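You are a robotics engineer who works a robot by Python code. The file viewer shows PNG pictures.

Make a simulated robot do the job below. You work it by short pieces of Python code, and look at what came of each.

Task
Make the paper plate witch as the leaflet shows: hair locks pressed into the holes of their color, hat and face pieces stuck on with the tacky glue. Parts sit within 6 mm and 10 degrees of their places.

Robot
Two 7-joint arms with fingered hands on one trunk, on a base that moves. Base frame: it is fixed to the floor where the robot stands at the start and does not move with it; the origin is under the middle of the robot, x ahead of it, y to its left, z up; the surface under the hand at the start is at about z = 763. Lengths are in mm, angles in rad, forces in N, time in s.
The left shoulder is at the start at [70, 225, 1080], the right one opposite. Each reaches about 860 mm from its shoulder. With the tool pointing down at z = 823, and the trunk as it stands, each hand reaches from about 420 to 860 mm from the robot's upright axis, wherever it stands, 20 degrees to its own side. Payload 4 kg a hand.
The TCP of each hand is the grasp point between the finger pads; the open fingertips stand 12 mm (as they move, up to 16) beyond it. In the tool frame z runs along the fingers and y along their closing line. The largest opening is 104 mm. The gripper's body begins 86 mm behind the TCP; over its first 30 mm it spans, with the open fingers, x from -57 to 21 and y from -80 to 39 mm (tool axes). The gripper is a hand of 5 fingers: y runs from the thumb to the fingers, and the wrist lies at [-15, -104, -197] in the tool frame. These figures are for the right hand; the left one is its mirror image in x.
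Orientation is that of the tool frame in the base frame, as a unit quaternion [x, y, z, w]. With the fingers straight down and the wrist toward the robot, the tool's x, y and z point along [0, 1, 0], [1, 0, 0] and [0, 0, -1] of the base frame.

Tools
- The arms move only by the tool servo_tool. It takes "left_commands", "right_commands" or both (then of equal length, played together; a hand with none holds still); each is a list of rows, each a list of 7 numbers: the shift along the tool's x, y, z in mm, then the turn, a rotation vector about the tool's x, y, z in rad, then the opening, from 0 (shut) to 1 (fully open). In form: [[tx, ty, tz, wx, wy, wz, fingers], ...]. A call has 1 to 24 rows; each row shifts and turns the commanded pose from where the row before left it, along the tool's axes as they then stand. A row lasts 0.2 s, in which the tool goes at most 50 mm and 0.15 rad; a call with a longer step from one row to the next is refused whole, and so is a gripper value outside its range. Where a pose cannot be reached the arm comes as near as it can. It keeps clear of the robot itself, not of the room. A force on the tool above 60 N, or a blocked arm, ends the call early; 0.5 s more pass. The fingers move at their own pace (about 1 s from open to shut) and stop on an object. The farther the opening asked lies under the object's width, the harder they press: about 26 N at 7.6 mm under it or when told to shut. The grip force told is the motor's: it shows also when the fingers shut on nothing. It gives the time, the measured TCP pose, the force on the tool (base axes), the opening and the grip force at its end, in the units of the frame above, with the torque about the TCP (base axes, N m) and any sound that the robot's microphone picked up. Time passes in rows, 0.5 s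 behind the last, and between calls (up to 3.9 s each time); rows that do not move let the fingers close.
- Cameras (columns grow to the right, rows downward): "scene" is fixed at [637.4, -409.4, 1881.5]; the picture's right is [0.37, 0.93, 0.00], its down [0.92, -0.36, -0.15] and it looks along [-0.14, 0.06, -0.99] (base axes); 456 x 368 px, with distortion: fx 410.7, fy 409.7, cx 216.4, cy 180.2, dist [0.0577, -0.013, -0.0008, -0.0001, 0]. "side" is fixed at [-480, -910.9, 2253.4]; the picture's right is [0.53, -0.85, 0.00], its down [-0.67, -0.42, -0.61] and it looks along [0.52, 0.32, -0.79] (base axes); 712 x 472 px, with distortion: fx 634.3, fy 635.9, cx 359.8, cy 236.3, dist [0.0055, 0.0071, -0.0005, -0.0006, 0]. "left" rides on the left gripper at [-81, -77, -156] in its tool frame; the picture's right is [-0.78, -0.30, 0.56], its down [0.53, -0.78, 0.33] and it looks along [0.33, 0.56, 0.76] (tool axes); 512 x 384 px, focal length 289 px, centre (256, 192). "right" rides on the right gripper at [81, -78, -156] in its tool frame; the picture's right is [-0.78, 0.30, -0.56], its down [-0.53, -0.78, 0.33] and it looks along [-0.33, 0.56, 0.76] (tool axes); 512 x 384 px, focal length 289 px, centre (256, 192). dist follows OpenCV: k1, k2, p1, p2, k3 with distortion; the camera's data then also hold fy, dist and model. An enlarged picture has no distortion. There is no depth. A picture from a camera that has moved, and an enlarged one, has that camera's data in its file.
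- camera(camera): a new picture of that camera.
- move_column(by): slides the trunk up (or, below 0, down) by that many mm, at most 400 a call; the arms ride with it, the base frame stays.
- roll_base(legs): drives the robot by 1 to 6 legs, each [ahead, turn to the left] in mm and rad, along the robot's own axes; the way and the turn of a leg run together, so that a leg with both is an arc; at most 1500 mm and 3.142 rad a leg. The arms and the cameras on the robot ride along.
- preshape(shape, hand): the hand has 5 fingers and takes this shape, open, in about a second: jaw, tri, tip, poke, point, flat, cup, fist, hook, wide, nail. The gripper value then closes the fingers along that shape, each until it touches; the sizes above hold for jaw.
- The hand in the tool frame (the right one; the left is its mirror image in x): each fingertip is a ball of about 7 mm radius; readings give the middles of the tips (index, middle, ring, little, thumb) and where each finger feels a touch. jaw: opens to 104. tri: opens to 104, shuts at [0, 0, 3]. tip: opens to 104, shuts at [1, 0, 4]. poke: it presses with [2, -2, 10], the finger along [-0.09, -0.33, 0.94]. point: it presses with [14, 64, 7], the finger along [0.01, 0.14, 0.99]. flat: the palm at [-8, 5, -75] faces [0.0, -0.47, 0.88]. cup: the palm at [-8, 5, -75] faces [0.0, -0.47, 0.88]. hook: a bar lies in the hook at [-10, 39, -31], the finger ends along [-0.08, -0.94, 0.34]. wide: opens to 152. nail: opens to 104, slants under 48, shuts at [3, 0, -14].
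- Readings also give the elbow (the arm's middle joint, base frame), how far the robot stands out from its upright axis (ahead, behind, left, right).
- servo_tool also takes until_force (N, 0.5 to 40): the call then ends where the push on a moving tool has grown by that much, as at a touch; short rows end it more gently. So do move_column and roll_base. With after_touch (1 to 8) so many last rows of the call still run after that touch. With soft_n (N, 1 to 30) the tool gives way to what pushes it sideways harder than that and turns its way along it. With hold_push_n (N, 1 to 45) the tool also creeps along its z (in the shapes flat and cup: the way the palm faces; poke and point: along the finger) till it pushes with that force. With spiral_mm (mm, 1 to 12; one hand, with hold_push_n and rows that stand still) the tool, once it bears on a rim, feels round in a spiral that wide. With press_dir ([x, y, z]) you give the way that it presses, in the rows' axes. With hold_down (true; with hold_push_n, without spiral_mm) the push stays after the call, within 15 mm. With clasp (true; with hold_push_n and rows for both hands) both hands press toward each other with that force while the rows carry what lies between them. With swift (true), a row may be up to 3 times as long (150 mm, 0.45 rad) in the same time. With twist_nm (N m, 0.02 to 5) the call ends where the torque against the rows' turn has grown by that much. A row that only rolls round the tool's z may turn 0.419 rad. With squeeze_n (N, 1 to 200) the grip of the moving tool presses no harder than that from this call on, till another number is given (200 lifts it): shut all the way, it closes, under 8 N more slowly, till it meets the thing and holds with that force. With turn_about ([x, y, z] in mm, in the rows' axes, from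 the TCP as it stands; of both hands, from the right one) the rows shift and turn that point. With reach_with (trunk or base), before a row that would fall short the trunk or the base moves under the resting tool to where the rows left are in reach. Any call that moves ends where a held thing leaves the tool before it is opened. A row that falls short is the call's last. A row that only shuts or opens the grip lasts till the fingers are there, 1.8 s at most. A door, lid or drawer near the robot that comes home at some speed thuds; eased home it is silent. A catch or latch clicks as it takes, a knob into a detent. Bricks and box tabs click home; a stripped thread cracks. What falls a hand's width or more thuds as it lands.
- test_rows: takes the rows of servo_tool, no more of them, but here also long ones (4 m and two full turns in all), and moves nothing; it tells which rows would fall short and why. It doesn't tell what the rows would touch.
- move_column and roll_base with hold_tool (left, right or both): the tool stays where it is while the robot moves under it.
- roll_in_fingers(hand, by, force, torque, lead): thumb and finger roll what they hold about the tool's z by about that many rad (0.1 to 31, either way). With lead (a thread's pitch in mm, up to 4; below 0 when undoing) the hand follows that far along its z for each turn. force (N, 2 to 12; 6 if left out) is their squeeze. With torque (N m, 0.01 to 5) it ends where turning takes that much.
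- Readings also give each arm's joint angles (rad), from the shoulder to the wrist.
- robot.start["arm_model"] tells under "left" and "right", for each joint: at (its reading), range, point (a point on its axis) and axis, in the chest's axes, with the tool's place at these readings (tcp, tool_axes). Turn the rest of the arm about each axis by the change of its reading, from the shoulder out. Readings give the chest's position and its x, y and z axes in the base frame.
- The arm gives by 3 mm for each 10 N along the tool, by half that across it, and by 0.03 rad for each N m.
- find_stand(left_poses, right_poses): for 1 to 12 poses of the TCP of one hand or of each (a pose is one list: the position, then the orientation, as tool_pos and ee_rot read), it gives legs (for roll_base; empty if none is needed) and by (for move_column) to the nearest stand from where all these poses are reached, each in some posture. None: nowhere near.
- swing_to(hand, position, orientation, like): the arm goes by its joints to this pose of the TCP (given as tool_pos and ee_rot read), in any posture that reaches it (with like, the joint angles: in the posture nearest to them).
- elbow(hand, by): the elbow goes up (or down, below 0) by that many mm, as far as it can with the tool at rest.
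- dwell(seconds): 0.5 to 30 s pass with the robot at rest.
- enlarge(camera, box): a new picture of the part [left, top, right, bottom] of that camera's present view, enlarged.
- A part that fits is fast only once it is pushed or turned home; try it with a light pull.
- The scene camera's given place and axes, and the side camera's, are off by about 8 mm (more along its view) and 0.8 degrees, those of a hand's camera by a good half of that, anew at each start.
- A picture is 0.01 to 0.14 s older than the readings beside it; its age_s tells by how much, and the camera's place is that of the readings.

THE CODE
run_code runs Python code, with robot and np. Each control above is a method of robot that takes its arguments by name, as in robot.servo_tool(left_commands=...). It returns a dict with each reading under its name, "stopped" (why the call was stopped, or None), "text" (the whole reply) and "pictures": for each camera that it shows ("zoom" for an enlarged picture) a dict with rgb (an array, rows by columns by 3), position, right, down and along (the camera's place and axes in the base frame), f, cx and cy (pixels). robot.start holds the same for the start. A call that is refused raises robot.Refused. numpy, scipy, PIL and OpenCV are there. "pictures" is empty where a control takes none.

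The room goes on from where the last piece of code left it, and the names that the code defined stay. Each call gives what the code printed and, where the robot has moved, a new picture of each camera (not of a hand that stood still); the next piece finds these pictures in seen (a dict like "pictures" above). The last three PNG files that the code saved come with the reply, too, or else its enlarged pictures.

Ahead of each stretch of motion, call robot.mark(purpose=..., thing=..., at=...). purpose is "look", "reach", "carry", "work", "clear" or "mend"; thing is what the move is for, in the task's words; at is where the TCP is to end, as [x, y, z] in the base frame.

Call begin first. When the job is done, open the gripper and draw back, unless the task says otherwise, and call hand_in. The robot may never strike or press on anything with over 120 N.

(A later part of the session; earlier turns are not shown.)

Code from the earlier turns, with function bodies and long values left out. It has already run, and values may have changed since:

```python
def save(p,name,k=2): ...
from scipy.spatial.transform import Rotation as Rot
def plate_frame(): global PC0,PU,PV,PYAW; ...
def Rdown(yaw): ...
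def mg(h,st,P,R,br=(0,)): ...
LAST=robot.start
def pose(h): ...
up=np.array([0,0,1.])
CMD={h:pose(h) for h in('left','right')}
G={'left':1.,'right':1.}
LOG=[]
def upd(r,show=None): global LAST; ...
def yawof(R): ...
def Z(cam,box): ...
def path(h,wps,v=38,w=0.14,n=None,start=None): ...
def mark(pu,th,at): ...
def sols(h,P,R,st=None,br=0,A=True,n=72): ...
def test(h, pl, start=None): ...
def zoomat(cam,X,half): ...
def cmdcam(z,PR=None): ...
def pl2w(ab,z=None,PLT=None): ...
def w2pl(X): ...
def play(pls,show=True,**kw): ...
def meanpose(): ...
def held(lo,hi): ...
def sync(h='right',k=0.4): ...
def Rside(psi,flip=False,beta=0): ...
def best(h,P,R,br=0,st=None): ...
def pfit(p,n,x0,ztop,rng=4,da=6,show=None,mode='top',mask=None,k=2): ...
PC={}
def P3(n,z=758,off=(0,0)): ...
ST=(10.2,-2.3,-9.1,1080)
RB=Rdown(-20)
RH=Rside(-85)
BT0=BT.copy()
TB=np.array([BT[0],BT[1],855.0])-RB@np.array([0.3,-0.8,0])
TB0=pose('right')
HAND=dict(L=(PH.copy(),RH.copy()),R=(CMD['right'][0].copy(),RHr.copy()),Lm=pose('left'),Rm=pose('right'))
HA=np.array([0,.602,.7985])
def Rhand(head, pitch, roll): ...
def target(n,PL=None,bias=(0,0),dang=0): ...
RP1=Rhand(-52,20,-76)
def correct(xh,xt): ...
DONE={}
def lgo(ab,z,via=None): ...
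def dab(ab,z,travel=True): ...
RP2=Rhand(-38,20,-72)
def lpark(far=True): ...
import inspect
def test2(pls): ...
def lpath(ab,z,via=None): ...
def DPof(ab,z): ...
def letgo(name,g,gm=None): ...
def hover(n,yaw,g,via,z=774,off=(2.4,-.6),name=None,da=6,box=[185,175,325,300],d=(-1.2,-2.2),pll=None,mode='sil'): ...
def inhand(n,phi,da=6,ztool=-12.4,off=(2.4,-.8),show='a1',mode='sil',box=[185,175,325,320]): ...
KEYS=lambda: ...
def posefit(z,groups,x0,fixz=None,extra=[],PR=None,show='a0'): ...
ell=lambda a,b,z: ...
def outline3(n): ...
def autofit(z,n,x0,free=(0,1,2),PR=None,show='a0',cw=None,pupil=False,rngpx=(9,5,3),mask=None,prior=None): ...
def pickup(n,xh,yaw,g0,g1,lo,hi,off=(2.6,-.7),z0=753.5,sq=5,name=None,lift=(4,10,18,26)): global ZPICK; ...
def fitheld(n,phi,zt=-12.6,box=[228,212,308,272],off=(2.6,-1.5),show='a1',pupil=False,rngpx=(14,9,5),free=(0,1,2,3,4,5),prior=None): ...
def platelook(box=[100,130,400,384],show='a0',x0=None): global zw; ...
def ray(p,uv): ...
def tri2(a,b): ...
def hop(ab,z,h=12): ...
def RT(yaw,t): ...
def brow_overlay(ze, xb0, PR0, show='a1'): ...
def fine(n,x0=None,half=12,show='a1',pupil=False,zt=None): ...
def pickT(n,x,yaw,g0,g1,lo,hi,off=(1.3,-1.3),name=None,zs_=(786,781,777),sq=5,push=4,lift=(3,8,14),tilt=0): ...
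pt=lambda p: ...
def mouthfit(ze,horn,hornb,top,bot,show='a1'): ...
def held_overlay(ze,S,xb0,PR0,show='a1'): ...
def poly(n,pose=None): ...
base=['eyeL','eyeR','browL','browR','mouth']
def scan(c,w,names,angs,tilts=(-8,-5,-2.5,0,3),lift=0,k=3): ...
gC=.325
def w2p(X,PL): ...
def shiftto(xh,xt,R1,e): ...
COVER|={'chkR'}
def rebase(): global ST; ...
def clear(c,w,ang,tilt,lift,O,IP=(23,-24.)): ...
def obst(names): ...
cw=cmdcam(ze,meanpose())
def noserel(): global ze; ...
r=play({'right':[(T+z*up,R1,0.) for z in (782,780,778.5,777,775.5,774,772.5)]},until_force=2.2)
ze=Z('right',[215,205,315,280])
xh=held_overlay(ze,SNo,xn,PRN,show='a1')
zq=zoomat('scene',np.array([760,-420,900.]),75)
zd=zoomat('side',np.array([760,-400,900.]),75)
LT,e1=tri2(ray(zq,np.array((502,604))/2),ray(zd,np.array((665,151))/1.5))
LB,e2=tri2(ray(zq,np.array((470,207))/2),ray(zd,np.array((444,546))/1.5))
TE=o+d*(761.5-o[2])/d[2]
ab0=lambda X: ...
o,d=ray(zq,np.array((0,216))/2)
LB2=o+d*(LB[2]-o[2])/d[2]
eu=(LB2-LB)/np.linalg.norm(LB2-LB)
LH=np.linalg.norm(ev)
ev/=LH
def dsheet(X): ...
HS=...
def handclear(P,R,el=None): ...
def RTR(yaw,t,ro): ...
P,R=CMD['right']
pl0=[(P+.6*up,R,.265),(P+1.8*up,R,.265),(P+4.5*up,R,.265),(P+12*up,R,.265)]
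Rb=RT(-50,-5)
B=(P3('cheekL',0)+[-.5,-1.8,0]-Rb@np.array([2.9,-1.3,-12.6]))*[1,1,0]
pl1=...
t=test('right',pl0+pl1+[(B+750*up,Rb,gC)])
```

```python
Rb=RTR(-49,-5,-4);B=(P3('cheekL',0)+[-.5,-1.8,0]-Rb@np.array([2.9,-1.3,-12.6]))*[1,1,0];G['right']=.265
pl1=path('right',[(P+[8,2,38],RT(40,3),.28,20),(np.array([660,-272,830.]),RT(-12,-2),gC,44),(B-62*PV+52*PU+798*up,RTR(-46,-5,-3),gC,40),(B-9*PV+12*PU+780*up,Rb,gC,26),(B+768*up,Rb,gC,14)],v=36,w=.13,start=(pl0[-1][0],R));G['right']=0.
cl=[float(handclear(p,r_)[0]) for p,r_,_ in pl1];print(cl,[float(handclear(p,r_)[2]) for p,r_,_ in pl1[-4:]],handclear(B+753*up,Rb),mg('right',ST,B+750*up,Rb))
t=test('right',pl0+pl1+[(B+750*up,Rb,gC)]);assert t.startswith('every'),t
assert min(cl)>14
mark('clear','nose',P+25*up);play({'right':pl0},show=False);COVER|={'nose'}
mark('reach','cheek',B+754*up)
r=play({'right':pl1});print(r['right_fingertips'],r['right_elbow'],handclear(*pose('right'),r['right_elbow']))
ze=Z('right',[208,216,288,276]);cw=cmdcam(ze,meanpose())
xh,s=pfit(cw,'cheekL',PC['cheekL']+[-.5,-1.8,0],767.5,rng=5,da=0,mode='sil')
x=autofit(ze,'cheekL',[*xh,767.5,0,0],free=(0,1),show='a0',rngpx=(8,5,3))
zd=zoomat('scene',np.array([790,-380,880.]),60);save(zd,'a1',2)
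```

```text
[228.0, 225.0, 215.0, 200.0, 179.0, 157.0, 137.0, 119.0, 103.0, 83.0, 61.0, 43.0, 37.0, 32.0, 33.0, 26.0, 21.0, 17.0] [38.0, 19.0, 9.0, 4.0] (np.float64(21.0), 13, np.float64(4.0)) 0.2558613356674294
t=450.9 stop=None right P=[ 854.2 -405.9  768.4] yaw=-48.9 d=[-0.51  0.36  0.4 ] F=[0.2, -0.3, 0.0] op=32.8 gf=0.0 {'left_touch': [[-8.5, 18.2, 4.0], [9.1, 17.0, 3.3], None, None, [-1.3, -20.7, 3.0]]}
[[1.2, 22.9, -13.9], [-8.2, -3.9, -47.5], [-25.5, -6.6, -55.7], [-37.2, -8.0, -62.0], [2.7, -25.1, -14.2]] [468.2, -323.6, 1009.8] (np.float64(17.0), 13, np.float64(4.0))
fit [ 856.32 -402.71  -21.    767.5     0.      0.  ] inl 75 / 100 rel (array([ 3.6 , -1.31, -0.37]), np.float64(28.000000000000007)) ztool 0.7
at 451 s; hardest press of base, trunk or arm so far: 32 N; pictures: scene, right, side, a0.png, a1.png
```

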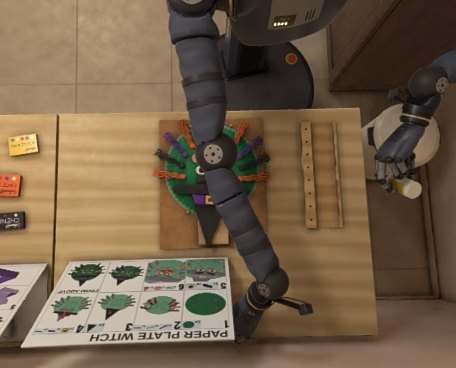

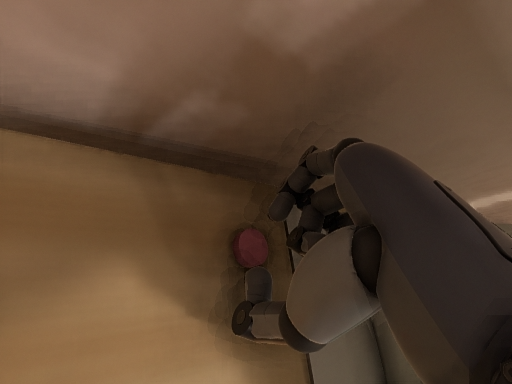

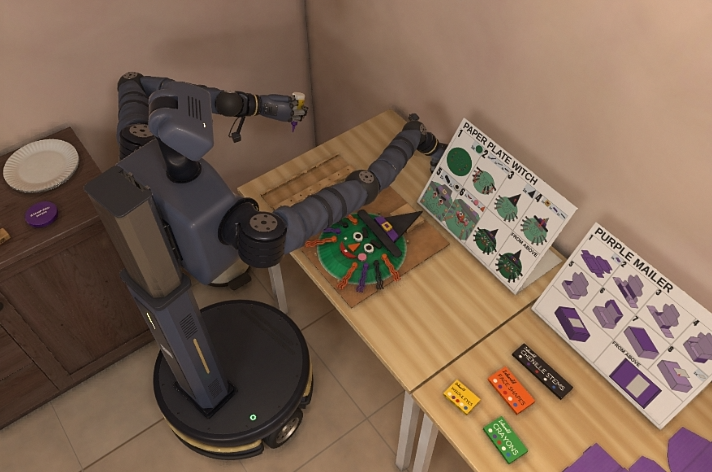

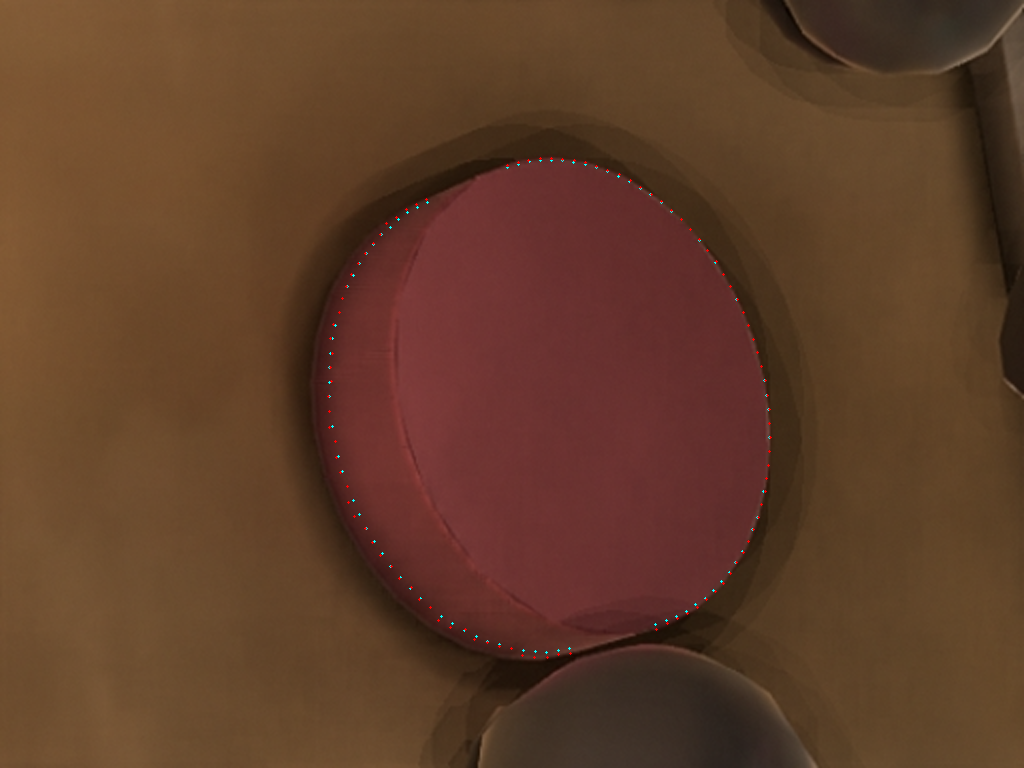

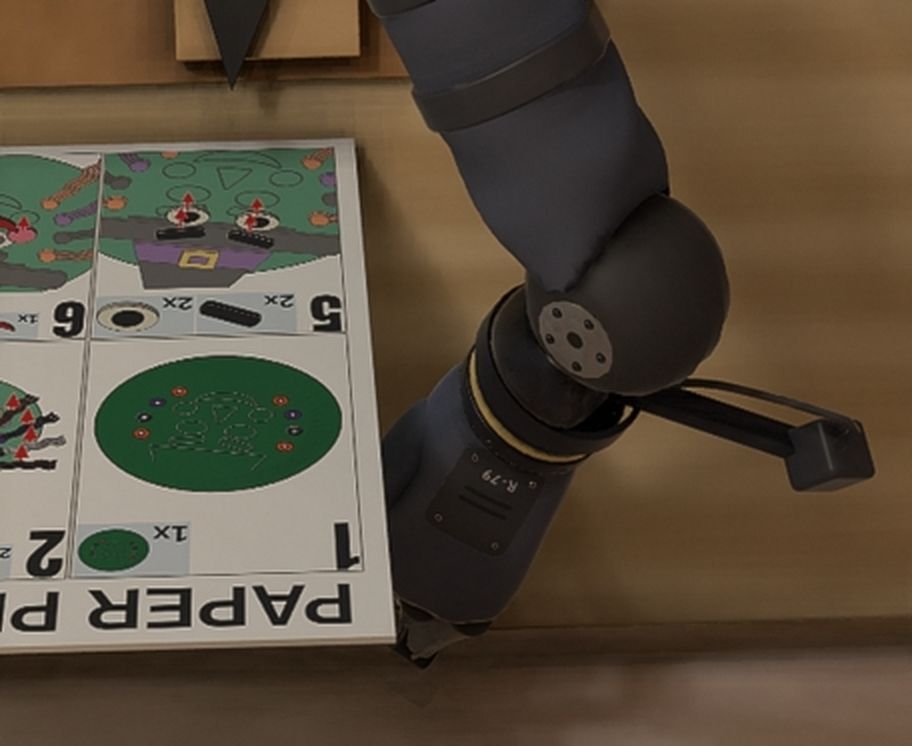

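```python
x4=autofit(ze,'cheekL',x,free=(0,1,3),show=None,rngpx=(10,6,3));xc=(x[:2]+x4[:2])/2
P,_=meanpose();T=(np.r_[xc,0]-Rb@np.array([2.8,-1.3,-12.6])+(CMD['right'][0]-P))*[1,1,0]
play({'right':[(T+z*up,Rb,gC) for z in (764,760.5)]},show=False)
r=play({'right':[(T+z*up,Rb,gC) for z in (758,756.5,755,753.5,752,750.5,749,747.5)]},until_force=3);print(r['right_fingertips'])
ze=Z('right',[222,208,312,276]);P,R=meanpose()
xx=autofit(ze,'cheekL',[*xc,-21,P[2]+12.6,0,0],free=(0,1),show=None,rngpx=(16,9,5));xx=autofit(ze,'cheekL',xx,free=(0,1,3),show='a0',rngpx=(10,6,3))
C=cmdcam(ze,(P,R))['position'];X=np.array([xx[0],xx[1],xx[3]]);X=C+(X-C)*(P[2]+12.6-C[2])/(X[2]-C[2]);print(R.T@(X-P))
```

```text
fit [ 856.57 -399.56  -21.    770.72    0.      0.  ] inl 77 / 100 rel (array([ 5.84, -3.51, -0.72]), np.float64(28.000000000000007)) ztool -2.5
t=453.1 stop=stopped in row 6 (ri right P=[ 855.9 -406.6  754.4] yaw=-49.0 d=[ 0.41 -1.08  0.  ] F=[1.2, -1.1, 2.3] op=33.2 gf=0.0 {'left_touch': [[-8.5, 18.2, 4.0], [9.2, 16.9, 4.0], None, None, [-0.9, -19.3, 3.4]], 'right_touch': [None, None, None, None, [2.8, -24.7, -7.0]]}
[[1.2, 22.9, -13.9], [-8.2, -3.9, -47.5], [-25.5, -6.6, -55.7], [-37.2, -8.0, -62.0], [2.7, -25.1, -14.2]]
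fit [ 855.61 -400.96  -21.    767.      0.      0.  ] inl 68 / 100 rel (array([ 3.25, -3.89, -0.57]), np.float64(28.000000000000007)) ztool -12.6
fit [ 855.91 -397.52  -21.    770.16    0.      0.  ] inl 75 / 100 rel (array([ 5.71, -6.28, -0.95]), np.float64(28.000000000000007)) ztool -15.8
[  2.71  -3.1  -13.14]
at 453 s; hardest press of base, trunk or arm so far: 32 N; pictures: scene, right, side, a0.png
```

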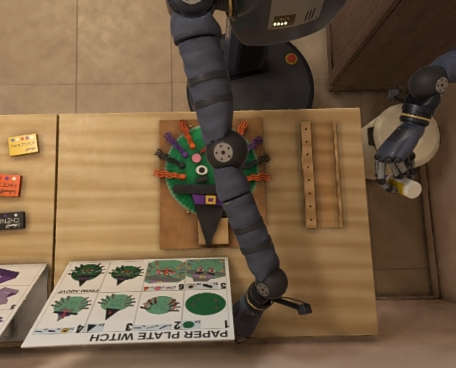

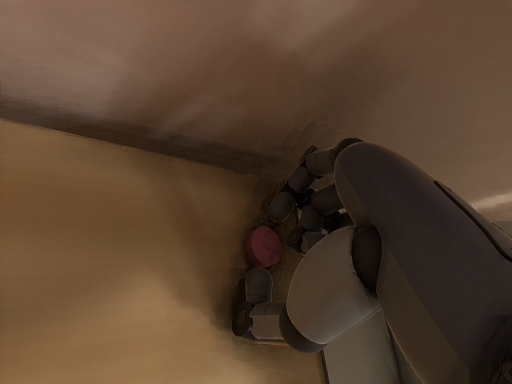

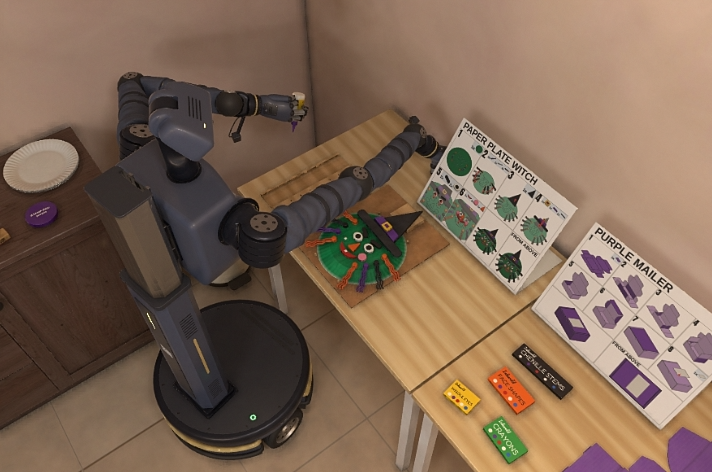

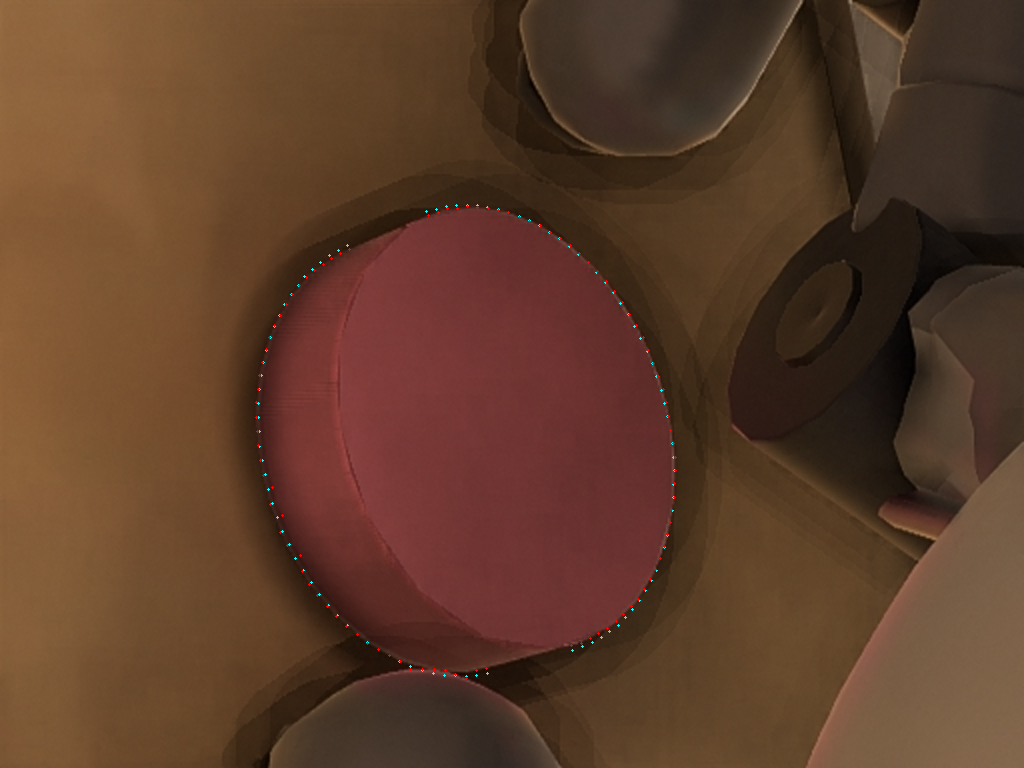

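```python
P,R=CMD['right'];mark('carry','cheek',P+25*up)
r=play({'right':[(P,R,0.)]*2},squeeze_n=5,hold_push_n=3);print(r['right_fingertips'])
if held(18,30):
    P=CMD['right'][0];r=play({'right':[(P+dz*up+k*PU,R,0.) for dz,k in ((3,0),(8,1),(14,4))]});print(r['right_fingertips'])
xh=fitheld('cheekL',-49.,free=(0,1,3,4,5),rngpx=(16,9,5))
```

```text
t=454.6 stop=None right P=[ 856.3 -406.6  754.3] yaw=-48.9 d=[ 0.81 -1.06  0.12] F=[-1.0, 1.3, 3.4] op=17.6 gf=4.5 {'left_touch': [[-9.0, 17.7, 3.3], [9.4, 18.9, 3.0], None, None, [-0.2, -19.8, 3.4]], 'right_touch': [[2.2, 11.9, -9.9], None, None, None, [0.8, -13.9, -8.5]]}
[[2.6, 15.5, -13.3], [-8.8, -4.2, -53.3], [-25.0, -7.0, -60.6], [-36.0, -8.4, -67.9], [1.8, -18.3, -14.9]]
t=455.7 stop=None right P=[ 858.2 -403.8  767.5] yaw=-48.9 d=[ 1.28 -1.99 -0.68] F=[0.5, 0.0, -0.2] op=17.4 gf=5.9 {'left_touch': [[-8.1, 17.6, 4.5], [9.1, 18.2, 3.0], None, None, [0.3, -19.7, 3.2]], 'right_touch': [[0.7, 10.6, -7.9], None, None, None, [0.4, -12.7, -9.1]]}
[[2.6, 15.5, -13.3], [-7.6, -2.9, -57.0], [-25.2, -6.1, -64.8], [-36.7, -5.6, -68.9], [1.8, -18.3, -14.9]]
fit [ 858.61 -396.48  -49.    780.44    0.      0.  ] inl 27 / 82 rel (array([ 4.9 , -4.07, -0.7 ]), np.float64(7.105427357601002e-15)) ztool -12.6
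fit [ 858.96 -396.08  -49.    780.81   -2.51   -4.41] inl 70 / 83 rel (array([ 5.43, -4.14, -0.74]), np.float64(7.105427357601002e-15)) ztool -13.0
held [ 858.94 -396.42  -49.  ] (array([ 5.19, -3.89, -0.7 ]), np.float64(7.105427357601002e-15))
at 456 s; hardest press of base, trunk or arm so far: 32 N; pictures: scene, right, side, a1.png
```

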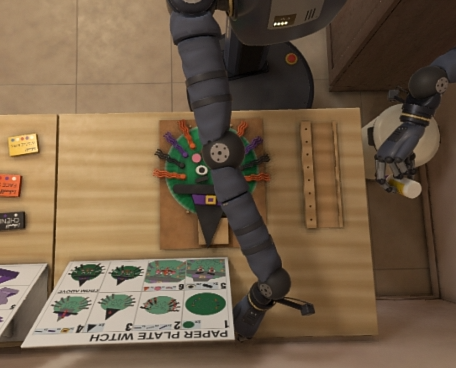

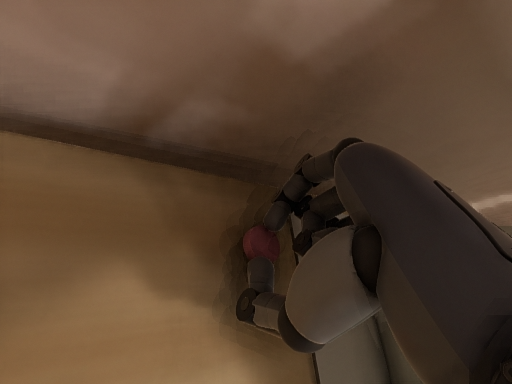

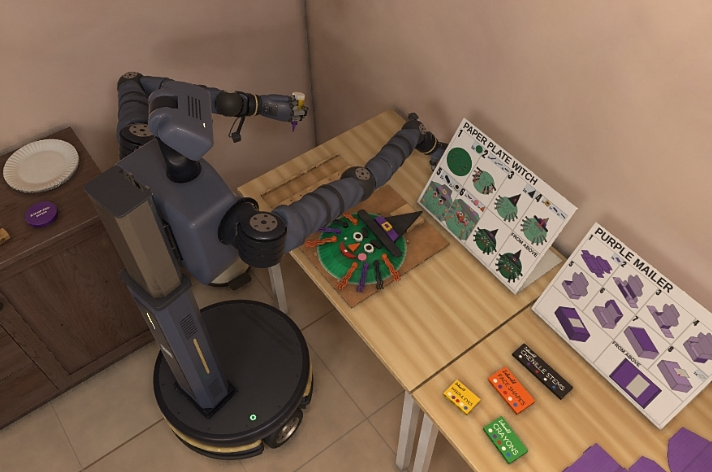

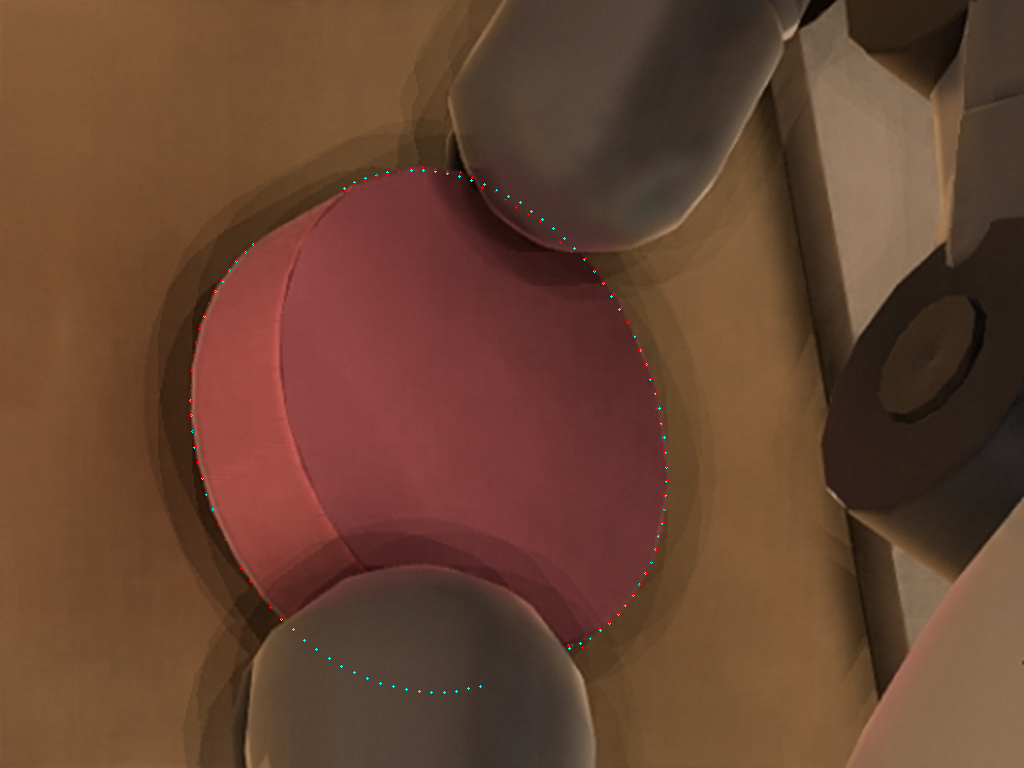

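```python
P,R=meanpose();c,s=np.cos(np.radians(-49)),np.sin(np.radians(-49));M=np.array([[s,c,0],[-c,s,0],[0,0,1]])@Rot.from_rotvec(np.radians([-2.5,-4.4,0])).as_matrix();nT=R.T@M[:,2];print('normal in tool',nT)
C=cmdcam(ze,(P,R))['position'];X=np.array([858.96,-396.08,780.81]);d=R.T@(X-C);c0=R.T@(C-P);eL=c0+d*(-9.7-c0[2])/d[2];print('centre',eL)
DONE['nose']=np.array([-.3,-26,0])
print('clearance');scan((-41,-28),24,base+['cheekR','nose'],range(136,166,3),tilts=(-8,-6,-4,-2),lift=3,k=5)
for ro in(0,-4,-8):
    R_=RTR(39,-5,ro);print(ro,np.degrees(np.arccos((R_@nT)[2])).round(1),[round(mg('right',ST,pl2w((-41,-28),z),R_),2) for z in(778,800,820)])
```

```text
normal in tool [ 0.01  0.13 -0.99]
centre [ 2.42 -0.95 -9.7 ]
clearance
    [1.09 0.88] ang 151 yaw 36 tilt -6
    [1.02 0.69] ang 148 yaw 33 tilt -6
    [1.14 0.65] ang 145 yaw 30 tilt -6
    [1.45 0.46] ang 142 yaw 27 tilt -6
    [0.65 0.24] ang 139 yaw 24 tilt -4
0 2.5 [np.float64(0.11), np.float64(0.08), np.float64(0.06)]
-4 5.1 [np.float64(0.07), np.float64(0.04), np.float64(0.02)]
-8 8.7 [np.float64(0.03), np.float64(0.0), np.float64(-0.02)]
at 456 s; hardest press of base, trunk or arm so far: 32 N; pictures: none, as the robot has not moved
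```

```python
sync('right',.4);P,R=CMD['right']
xt=target('cheekL',bias=(0,0))+[-1.8,-2,0];R1=RT(37,-6);T=(np.r_[xt[:2],0]-R1@eL)*[1,1,0];print(T)
pl=path('right',[(P-12*PV+14*PU+12*up,R,0.,14),(P-70*PV+52*PU+32*up,RTR(-45,-5,-3),0.,30),(np.array([650,-268,828.]),RT(-8,-5),0.,42),(T+[46,2,818],RT(34,-6),0.,38),(T+[5,0,805],R1,0.,22),(T+791*up,R1,0.,13)],v=34,w=.13)
cl=[float(handclear(p,r_)[0]) for p,r_,_ in pl];print(cl[:8],len(pl))
t=test('right',pl+[(T+777*up,R1,0.)]);print(t[:400]);assert t.startswith('every') and min(cl)>14
mark('carry','cheek',T+779*up)
r=play({'right':pl});print(r['right_fingertips'],r['right_elbow'],r['right_joint angles'])
PL=platelook(box=[130,110,400,350]);xh=fitheld('cheekL',37.,zt=-9.7,off=(2.4,-1),free=(0,1,3,4,5),rngpx=(12,8,5));print(target('cheekL',PL))
```

```text
[ 453.84 -282.58   -0.  ]
[26.0, 30.0, 34.0, 36.0, 40.0, 51.0, 71.0, 93.0] 18
every row is in reach
t=459.6 stop=None right P=[ 454.1 -282.5  789. ] yaw=36.8 d=[ 0.26  0.08 -2.  ] F=[0.6, -0.5, -1.1] op=17.3 gf=4.8 {'left_touch': [[-7.9, 19.1, 3.7], [8.8, 18.0, 3.4], None, None, [0.6, -19.1, 2.8]], 'right_touch': [[1.2, 11.2, -7.8], None, None, None, [0.9, -12.0, -9.1]]}
[[2.6, 15.5, -13.3], [-7.6, -2.9, -57.0], [-25.2, -6.1, -64.8], [-36.7, -5.6, -68.9], [1.8, -18.3, -14.9]] [149.8, -579.2, 1051.3] [0.976, 1.466, -1.403, 2.428, 0.97, -0.613, 0.339]
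linefit [ 457.38 -332.08  -24.88] score 3.0
plate offset [-3.26 -3.25  0.15]
fit [ 450.94 -281.81   37.    799.7     0.      0.  ] inl 33 / 85 rel (array([ 2.41, -1.97, -0.21]), np.float64(0.0)) ztool -9.7
fit [ 447.56 -281.23   37.    803.23   -1.12   -1.2 ] inl 72 / 80 rel (array([ 4.9 , -4.31, -0.45]), np.float64(0.0)) ztool -13.2
held [ 450.64 -281.42   37.  ] (array([ 2.89, -1.97, -0.21]), np.float64(0.0))
[ 449.23 -283.1   -24.88]
at 460 s; hardest press of base, trunk or arm so far: 32 N; pictures: scene, right, side, a0.png, a1.png
```

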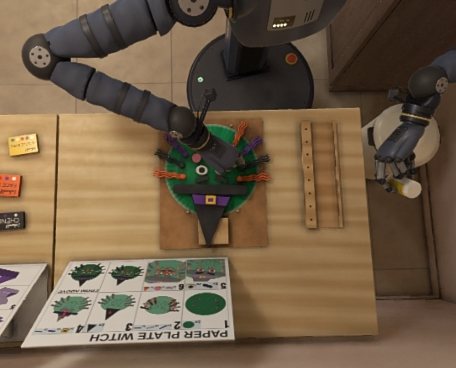

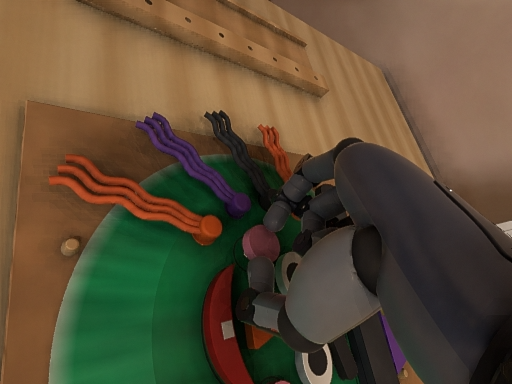

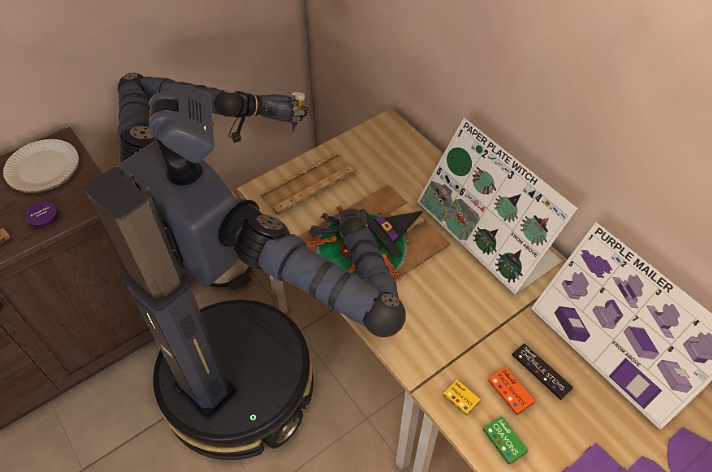

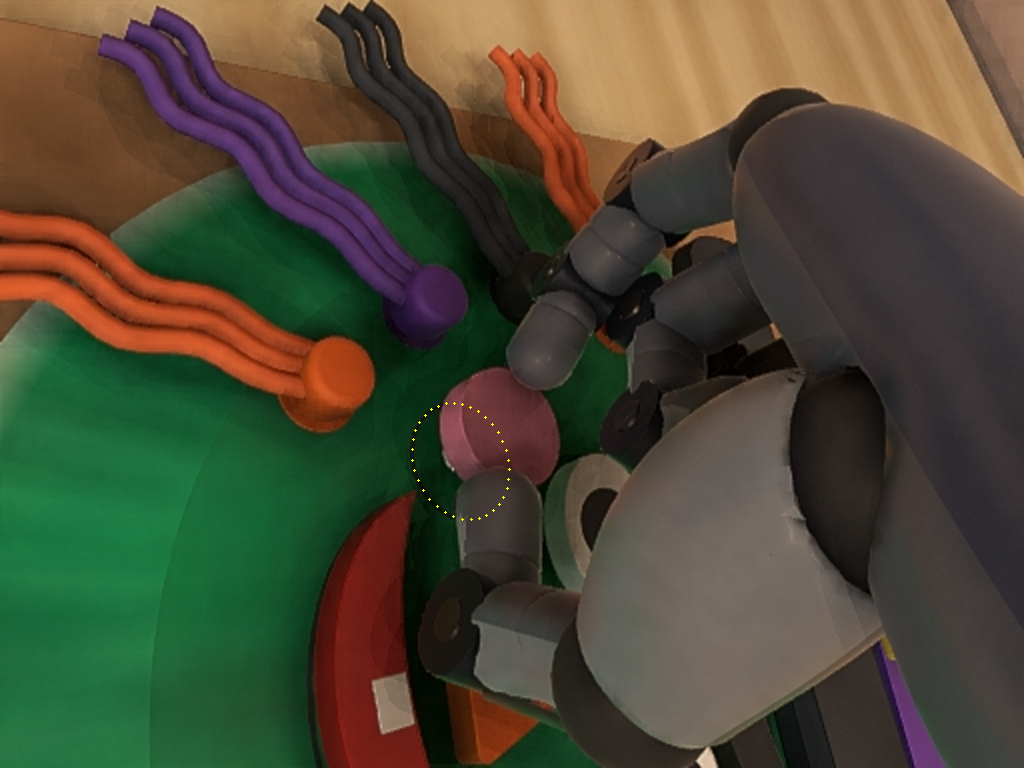

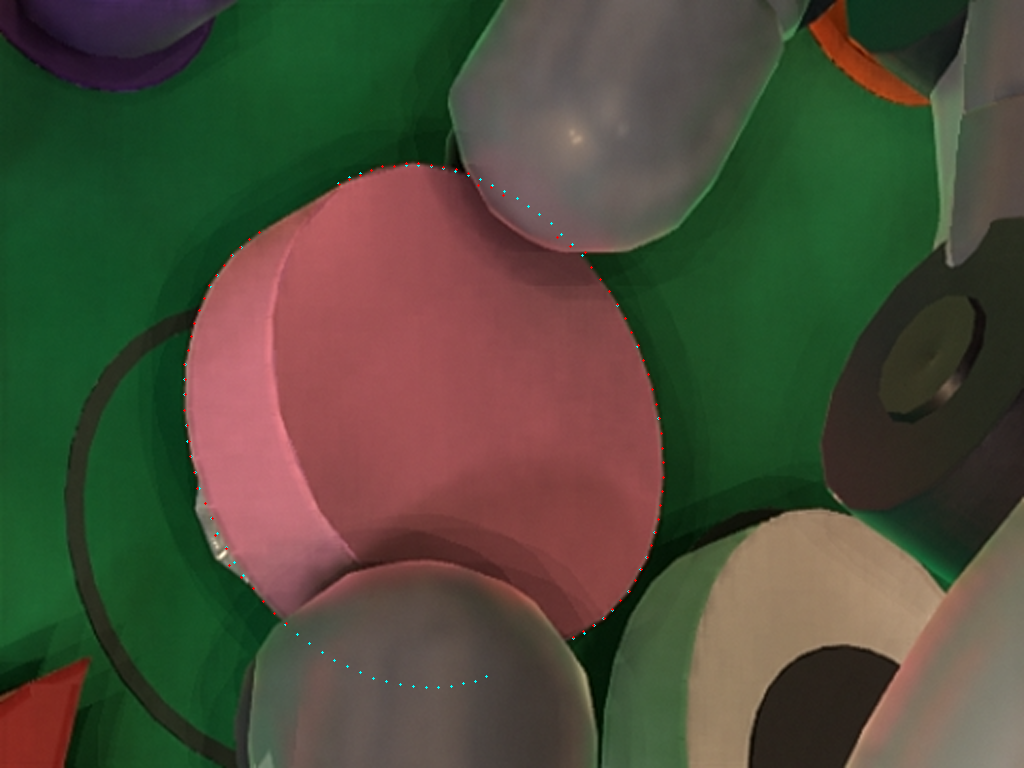

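```python
xt=target('cheekL',PL);R1=CMD['right'][1];T=shiftto(xh,xt[:2]+[.3,0],R1,eL)
play({'right':[(T+z*up,R1,0.) for z in (789,786.5)]},show=False)
r=play({'right':[(T+z*up,R1,0.) for z in (784.5,783,781.5,780,778.5,777,775.5)]},until_force=2.0);print(r['right_fingertips'])
ze=Z('right',[215,195,325,290]);save(ze,'a0',2)
```

```text
t=461.7 stop=stopped in row 4 (ri right P=[ 452.2 -284.4  781.2] yaw=36.8 d=[-0.52 -0.14  0.  ] F=[0.0, 0.0, 0.4] op=17.5 gf=5.0 {'left_touch': [[-8.5, 18.1, 5.0], [9.0, 17.7, 2.9], None, None, [0.7, -20.1, 2.5]], 'right_touch': [[2.0, 11.4, -7.0], None, None, None, [1.5, -11.0, -9.0]]}
[[2.6, 15.5, -13.3], [-7.6, -2.9, -57.0], [-25.8, -4.9, -64.3], [-36.7, -5.6, -68.9], [1.8, -18.3, -14.9]]
at 462 s; hardest press of base, trunk or arm so far: 32 N; pictures: scene, right, side, a0.png
```

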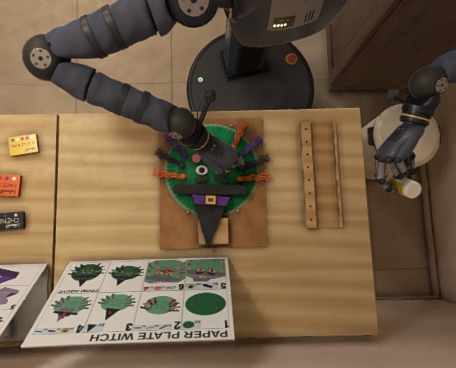

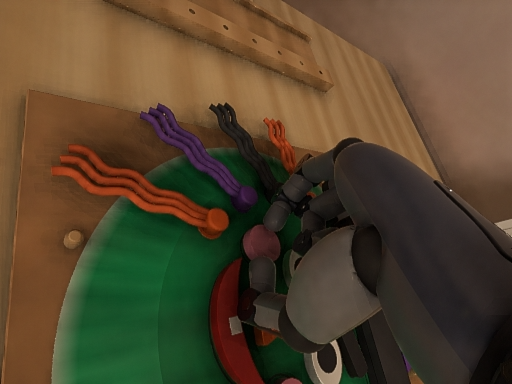

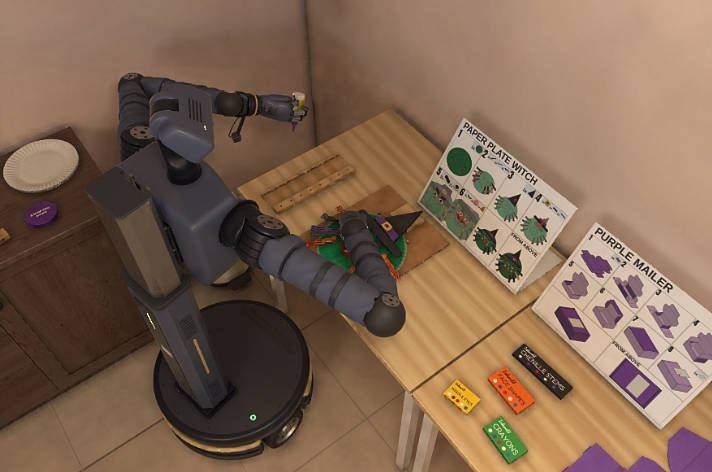

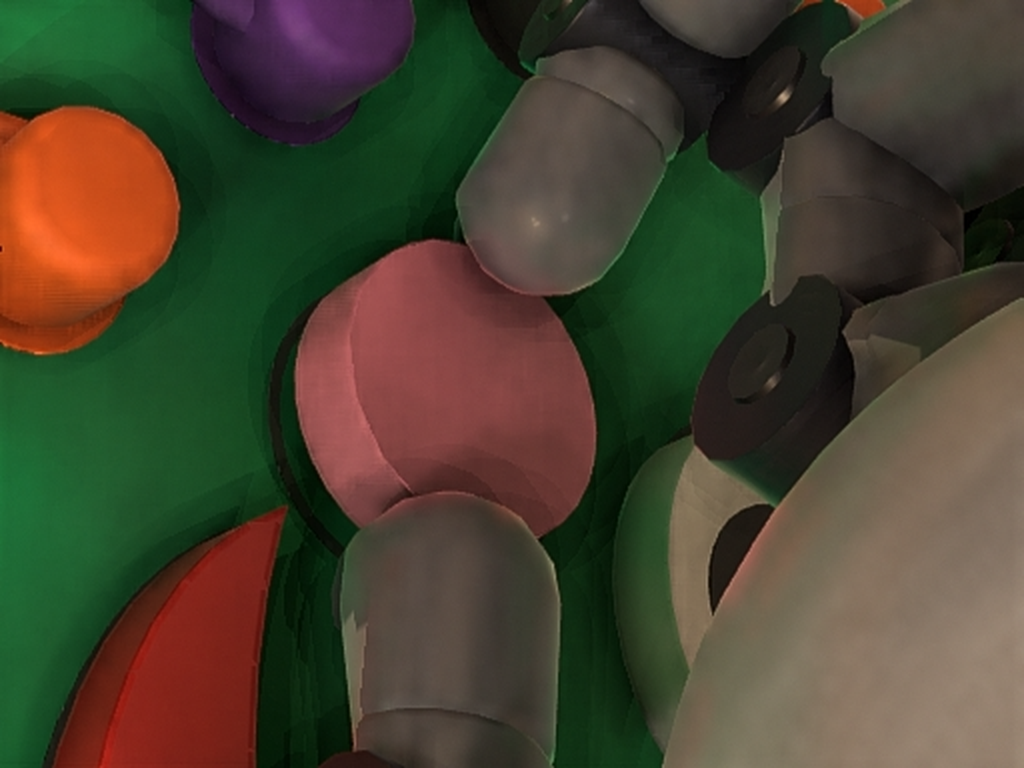

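```python
print(HAND);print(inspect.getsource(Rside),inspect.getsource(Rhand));print(RH,RP1,RP2,TB,RB,TB0,BT0)
print(LAST['left_joint angles'],LAST['left_elbow'],LAST['left_fingertips'],LAST['left_touch'])
for i,r_ in enumerate(LOG):
    if 170<r_['time']<204 and 'left_tool_pos' in r_: print(r_['time'],r_['left_tool_pos'],r_['left_opening'],r_['left_elbow'],r_['right_tool_pos'],round(yawof(Rot.from_quat(r_['right_ee_rot']).as_matrix())),r_['right_opening'],r_['right_grasp_force'],r_.get('right_touch'))
```

```text
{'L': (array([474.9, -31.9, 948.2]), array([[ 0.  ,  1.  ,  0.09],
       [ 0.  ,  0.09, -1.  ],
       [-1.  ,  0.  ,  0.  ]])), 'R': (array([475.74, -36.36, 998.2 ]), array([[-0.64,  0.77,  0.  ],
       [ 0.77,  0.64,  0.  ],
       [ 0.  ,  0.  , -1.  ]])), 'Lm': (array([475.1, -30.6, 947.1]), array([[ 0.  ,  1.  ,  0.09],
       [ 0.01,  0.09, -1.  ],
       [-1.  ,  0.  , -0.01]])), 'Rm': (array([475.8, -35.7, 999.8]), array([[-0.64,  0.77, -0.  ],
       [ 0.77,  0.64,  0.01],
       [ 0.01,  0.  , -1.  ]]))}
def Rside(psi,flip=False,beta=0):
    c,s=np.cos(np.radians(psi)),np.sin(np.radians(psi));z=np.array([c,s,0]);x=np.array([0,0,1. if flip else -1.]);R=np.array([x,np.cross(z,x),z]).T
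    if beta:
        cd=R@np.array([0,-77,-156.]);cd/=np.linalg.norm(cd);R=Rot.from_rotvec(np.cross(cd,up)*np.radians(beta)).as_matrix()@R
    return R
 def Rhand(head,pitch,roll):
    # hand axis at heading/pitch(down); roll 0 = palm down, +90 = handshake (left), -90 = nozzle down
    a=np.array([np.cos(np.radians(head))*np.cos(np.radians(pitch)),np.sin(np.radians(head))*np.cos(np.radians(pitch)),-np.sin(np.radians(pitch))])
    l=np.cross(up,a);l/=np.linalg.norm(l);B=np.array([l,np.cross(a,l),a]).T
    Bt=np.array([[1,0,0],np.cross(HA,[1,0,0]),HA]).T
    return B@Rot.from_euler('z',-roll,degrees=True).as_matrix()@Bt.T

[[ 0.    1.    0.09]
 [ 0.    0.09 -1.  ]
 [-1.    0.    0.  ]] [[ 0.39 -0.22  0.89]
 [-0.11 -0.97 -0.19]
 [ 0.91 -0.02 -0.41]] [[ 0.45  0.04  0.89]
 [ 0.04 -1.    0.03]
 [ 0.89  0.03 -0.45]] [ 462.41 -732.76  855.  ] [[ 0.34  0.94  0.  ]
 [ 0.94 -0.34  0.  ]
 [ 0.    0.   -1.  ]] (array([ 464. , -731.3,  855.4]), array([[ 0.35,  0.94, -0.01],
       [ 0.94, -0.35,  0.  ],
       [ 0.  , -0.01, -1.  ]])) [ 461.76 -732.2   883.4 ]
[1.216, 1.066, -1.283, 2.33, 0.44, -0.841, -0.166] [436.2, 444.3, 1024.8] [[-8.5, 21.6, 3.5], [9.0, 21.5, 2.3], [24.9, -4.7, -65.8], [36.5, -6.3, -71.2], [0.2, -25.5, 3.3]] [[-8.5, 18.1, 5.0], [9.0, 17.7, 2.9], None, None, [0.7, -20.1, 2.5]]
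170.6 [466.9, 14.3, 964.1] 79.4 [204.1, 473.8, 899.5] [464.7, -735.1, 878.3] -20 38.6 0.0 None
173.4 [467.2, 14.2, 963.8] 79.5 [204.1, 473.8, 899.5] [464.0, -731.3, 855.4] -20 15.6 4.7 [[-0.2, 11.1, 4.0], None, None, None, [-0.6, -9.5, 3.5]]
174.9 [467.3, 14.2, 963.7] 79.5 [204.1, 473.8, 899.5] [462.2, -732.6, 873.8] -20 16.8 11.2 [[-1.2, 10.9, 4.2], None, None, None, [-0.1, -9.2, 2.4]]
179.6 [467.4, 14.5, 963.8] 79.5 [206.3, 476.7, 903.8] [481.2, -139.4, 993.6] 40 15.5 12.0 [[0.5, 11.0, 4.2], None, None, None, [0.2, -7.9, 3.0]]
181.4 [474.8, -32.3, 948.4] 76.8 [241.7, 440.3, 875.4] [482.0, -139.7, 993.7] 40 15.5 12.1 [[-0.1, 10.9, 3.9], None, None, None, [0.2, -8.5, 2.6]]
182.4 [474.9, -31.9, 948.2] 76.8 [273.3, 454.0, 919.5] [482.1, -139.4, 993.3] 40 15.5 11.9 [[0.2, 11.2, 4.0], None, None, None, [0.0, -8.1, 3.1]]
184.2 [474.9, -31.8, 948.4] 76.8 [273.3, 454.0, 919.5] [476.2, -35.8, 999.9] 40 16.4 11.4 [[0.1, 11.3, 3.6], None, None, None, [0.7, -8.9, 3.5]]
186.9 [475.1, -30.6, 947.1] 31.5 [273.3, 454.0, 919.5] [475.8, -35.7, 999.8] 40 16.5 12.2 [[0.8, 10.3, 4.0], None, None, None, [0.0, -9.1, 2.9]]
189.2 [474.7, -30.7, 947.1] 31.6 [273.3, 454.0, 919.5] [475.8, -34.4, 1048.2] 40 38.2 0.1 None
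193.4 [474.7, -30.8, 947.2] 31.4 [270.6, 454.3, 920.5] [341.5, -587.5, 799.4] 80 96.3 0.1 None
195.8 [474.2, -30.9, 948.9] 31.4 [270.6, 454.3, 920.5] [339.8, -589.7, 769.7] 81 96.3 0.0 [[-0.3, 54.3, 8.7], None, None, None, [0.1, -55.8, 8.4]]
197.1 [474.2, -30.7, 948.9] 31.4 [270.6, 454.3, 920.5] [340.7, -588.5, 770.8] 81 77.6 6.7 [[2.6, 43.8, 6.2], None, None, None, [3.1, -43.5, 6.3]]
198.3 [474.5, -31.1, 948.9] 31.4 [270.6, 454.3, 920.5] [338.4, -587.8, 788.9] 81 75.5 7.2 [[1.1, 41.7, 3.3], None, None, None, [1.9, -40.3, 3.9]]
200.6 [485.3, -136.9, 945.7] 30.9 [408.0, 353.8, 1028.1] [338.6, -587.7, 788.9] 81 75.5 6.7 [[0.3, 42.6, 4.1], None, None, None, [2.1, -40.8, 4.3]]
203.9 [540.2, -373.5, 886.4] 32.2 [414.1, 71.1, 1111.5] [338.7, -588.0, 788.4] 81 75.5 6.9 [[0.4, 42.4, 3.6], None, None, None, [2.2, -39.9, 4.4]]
at 462 s; hardest press of base, trunk or arm so far: 32 N; pictures: none, as the robot has not moved
```

```python
P,R=CMD['right'];mark('clear','cheek',P+60*up)
pl=[(P+.5*up,R,.225),(P+1.6*up,R,.225),(P+4.5*up,R,.225),(P+12*up,R,.225)];G['right']=.225
pl+=path('right',[(P+[8,3,42],RT(38,-4),.225,22),(P+[40,22,100],RT(40,0),.225,36)],v=34,start=(pl[-1][0],R));G['right']=0.
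t=test('right',pl);assert t.startswith('every'),t
play({'right':pl},show=False);COVER|={'chkL'}
mark('reach','tacky glue',[588,-62,1020])
r=upd(robot.preshape(shape='tip',hand='right'));G['right']=1.;sync('right',.5)
HL=np.array([586.,-58,968]);HR=HL+[1.0,-4.8,51.5];RR=Rdown(40)
P,R=CMD['left']
for nm,Rx in(('RP2',R),('RH',RH)):
    a=Rx@HA;print(nm,np.degrees(np.arctan2(a[1],a[0])),np.degrees(-np.arcsin(a[2])),[round(np.degrees(Rot.from_matrix(Rx.T@Rhand(np.degrees(np.arctan2(a[1],a[0])),np.degrees(-np.arcsin(a[2])),ro)).magnitude())) for ro in(-90,-80,-70,90)])
pll=path('left',[(np.array([640,-5,966.]),Rhand(-46,10,0),0.),(HL,RH,0.)],v=30,w=.145)
plr=path('right',[(HR+[-12,-110,40],RR,.36,30),(HR+[-4,-70,52],RR,.36,20)],v=30)
print(len(pll),len(plr),test2({'left':pll,'right':plr})[:500])
print(best('left',HL,RH),best('right',HR,RR),best('right',HR+50*up,RR),best('right',TB,RB))
zs=zoomat('side',pl2w((0,-10),784),34);save(zs,'a1',1.5)
```

```text
RP2 -38.21838384665949 20.14058141022172 [18, 8, 2, 162]
RH -47.98686320378767 -0.0 [180, 170, 160, 0]
20 10 every row is in reach
27 [-0.03 -0.2  -0.01  2.37  0.77 -1.08  0.89] elbow [ 78.9  160.81 755.81] m 0.14 25 [ 2.27  0.44 -1.94  1.91  1.8  -0.79  0.61] elbow [ 309.02 -347.82 1272.32] m 0.60 24 [ 2.28  0.45 -1.82  1.83  1.89 -0.92  0.53] elbow [ 304.21 -351.3  1275.96] m 0.68 58 [-0.25  1.23  0.57  1.46  1.27 -1.19 -0.11] elbow [  62.01 -540.06  980.13] m 0.82
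at 465 s; hardest press of base, trunk or arm so far: 32 N; pictures: scene, right, side, a1.png
```

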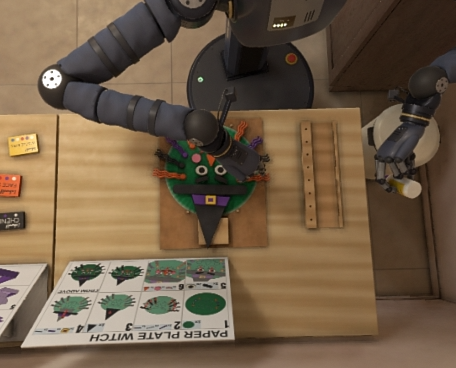

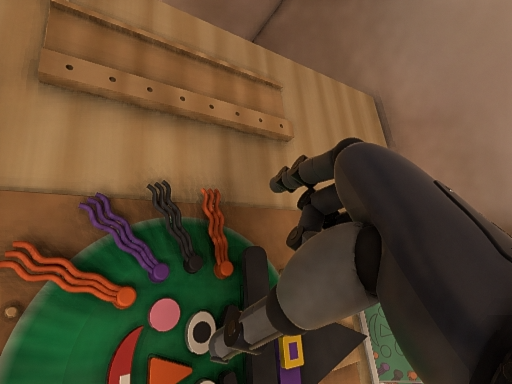

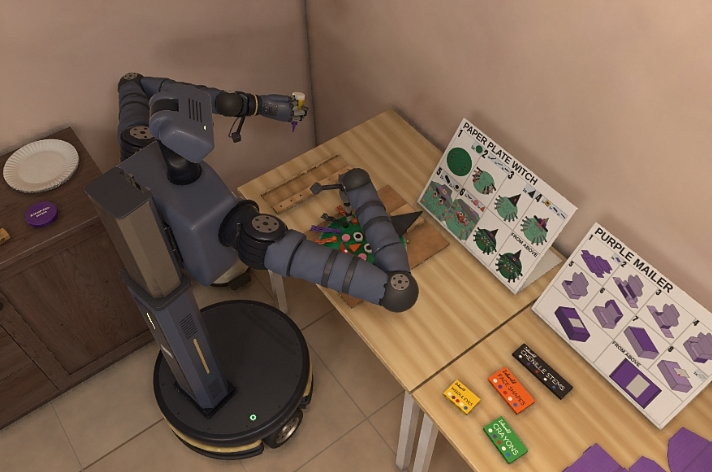

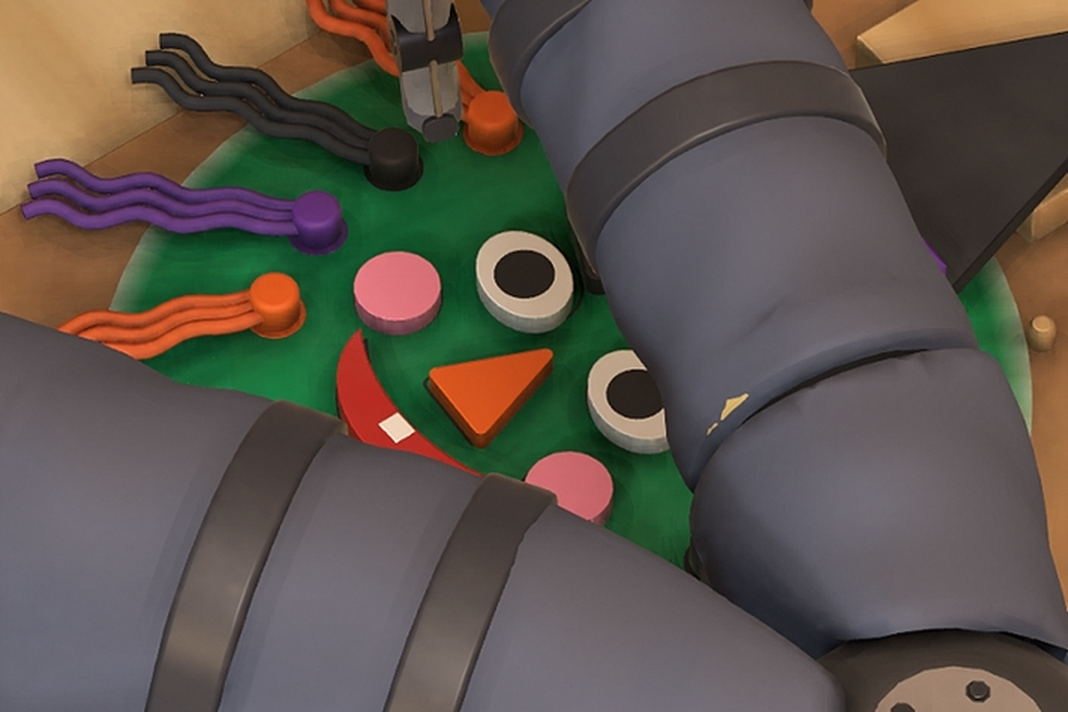

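```python
for P_,R_,_ in [pll[9],pll[14],pll[17],pll[-1]]:
    Q,El,m=sols('left',P_,R_,br=0);El=El+[0,0,1080];k=np.argsort(El[:,2]);print(P_,len(Q),'high',El[k[-1]],m[k[-1]].round(2),'low',El[k[0]],'near 900',El[np.abs(El[:,2]-900).argmin()])
ps=robot.camera(camera='scene')['pictures']['scene'];pd=robot.camera(camera='side')['pictures']['side'];save(pd,'a0',2);save(ps,'a1',2.5)
```

```text
[634.04 -11.12 966.39] 30 high [ 247.51  478.02 1197.06] 0.04 low [185.24 232.16 770.29] near 900 [197.49 466.17 893.37]
[609.86 -35.32 967.58] 26 high [ 245.13  504.22 1104.37] 0.09 low [143.34 227.69 757.69] near 900 [181.93 475.83 896.12]
[595.5  -49.13 967.93] 26 high [ 284.61  467.87 1144.56] 0.12 low [107.28 218.62 751.59] near 900 [181.14 479.18 900.29]
[586. -58. 968.] 27 high [ 308.1   445.24 1143.29] 0.08 low [ 83.48 235.67 749.85] near 900 [189.87 480.14 907.41]
at 465 s; hardest press of base, trunk or arm so far: 32 N; pictures: a0.png, a1.png
```

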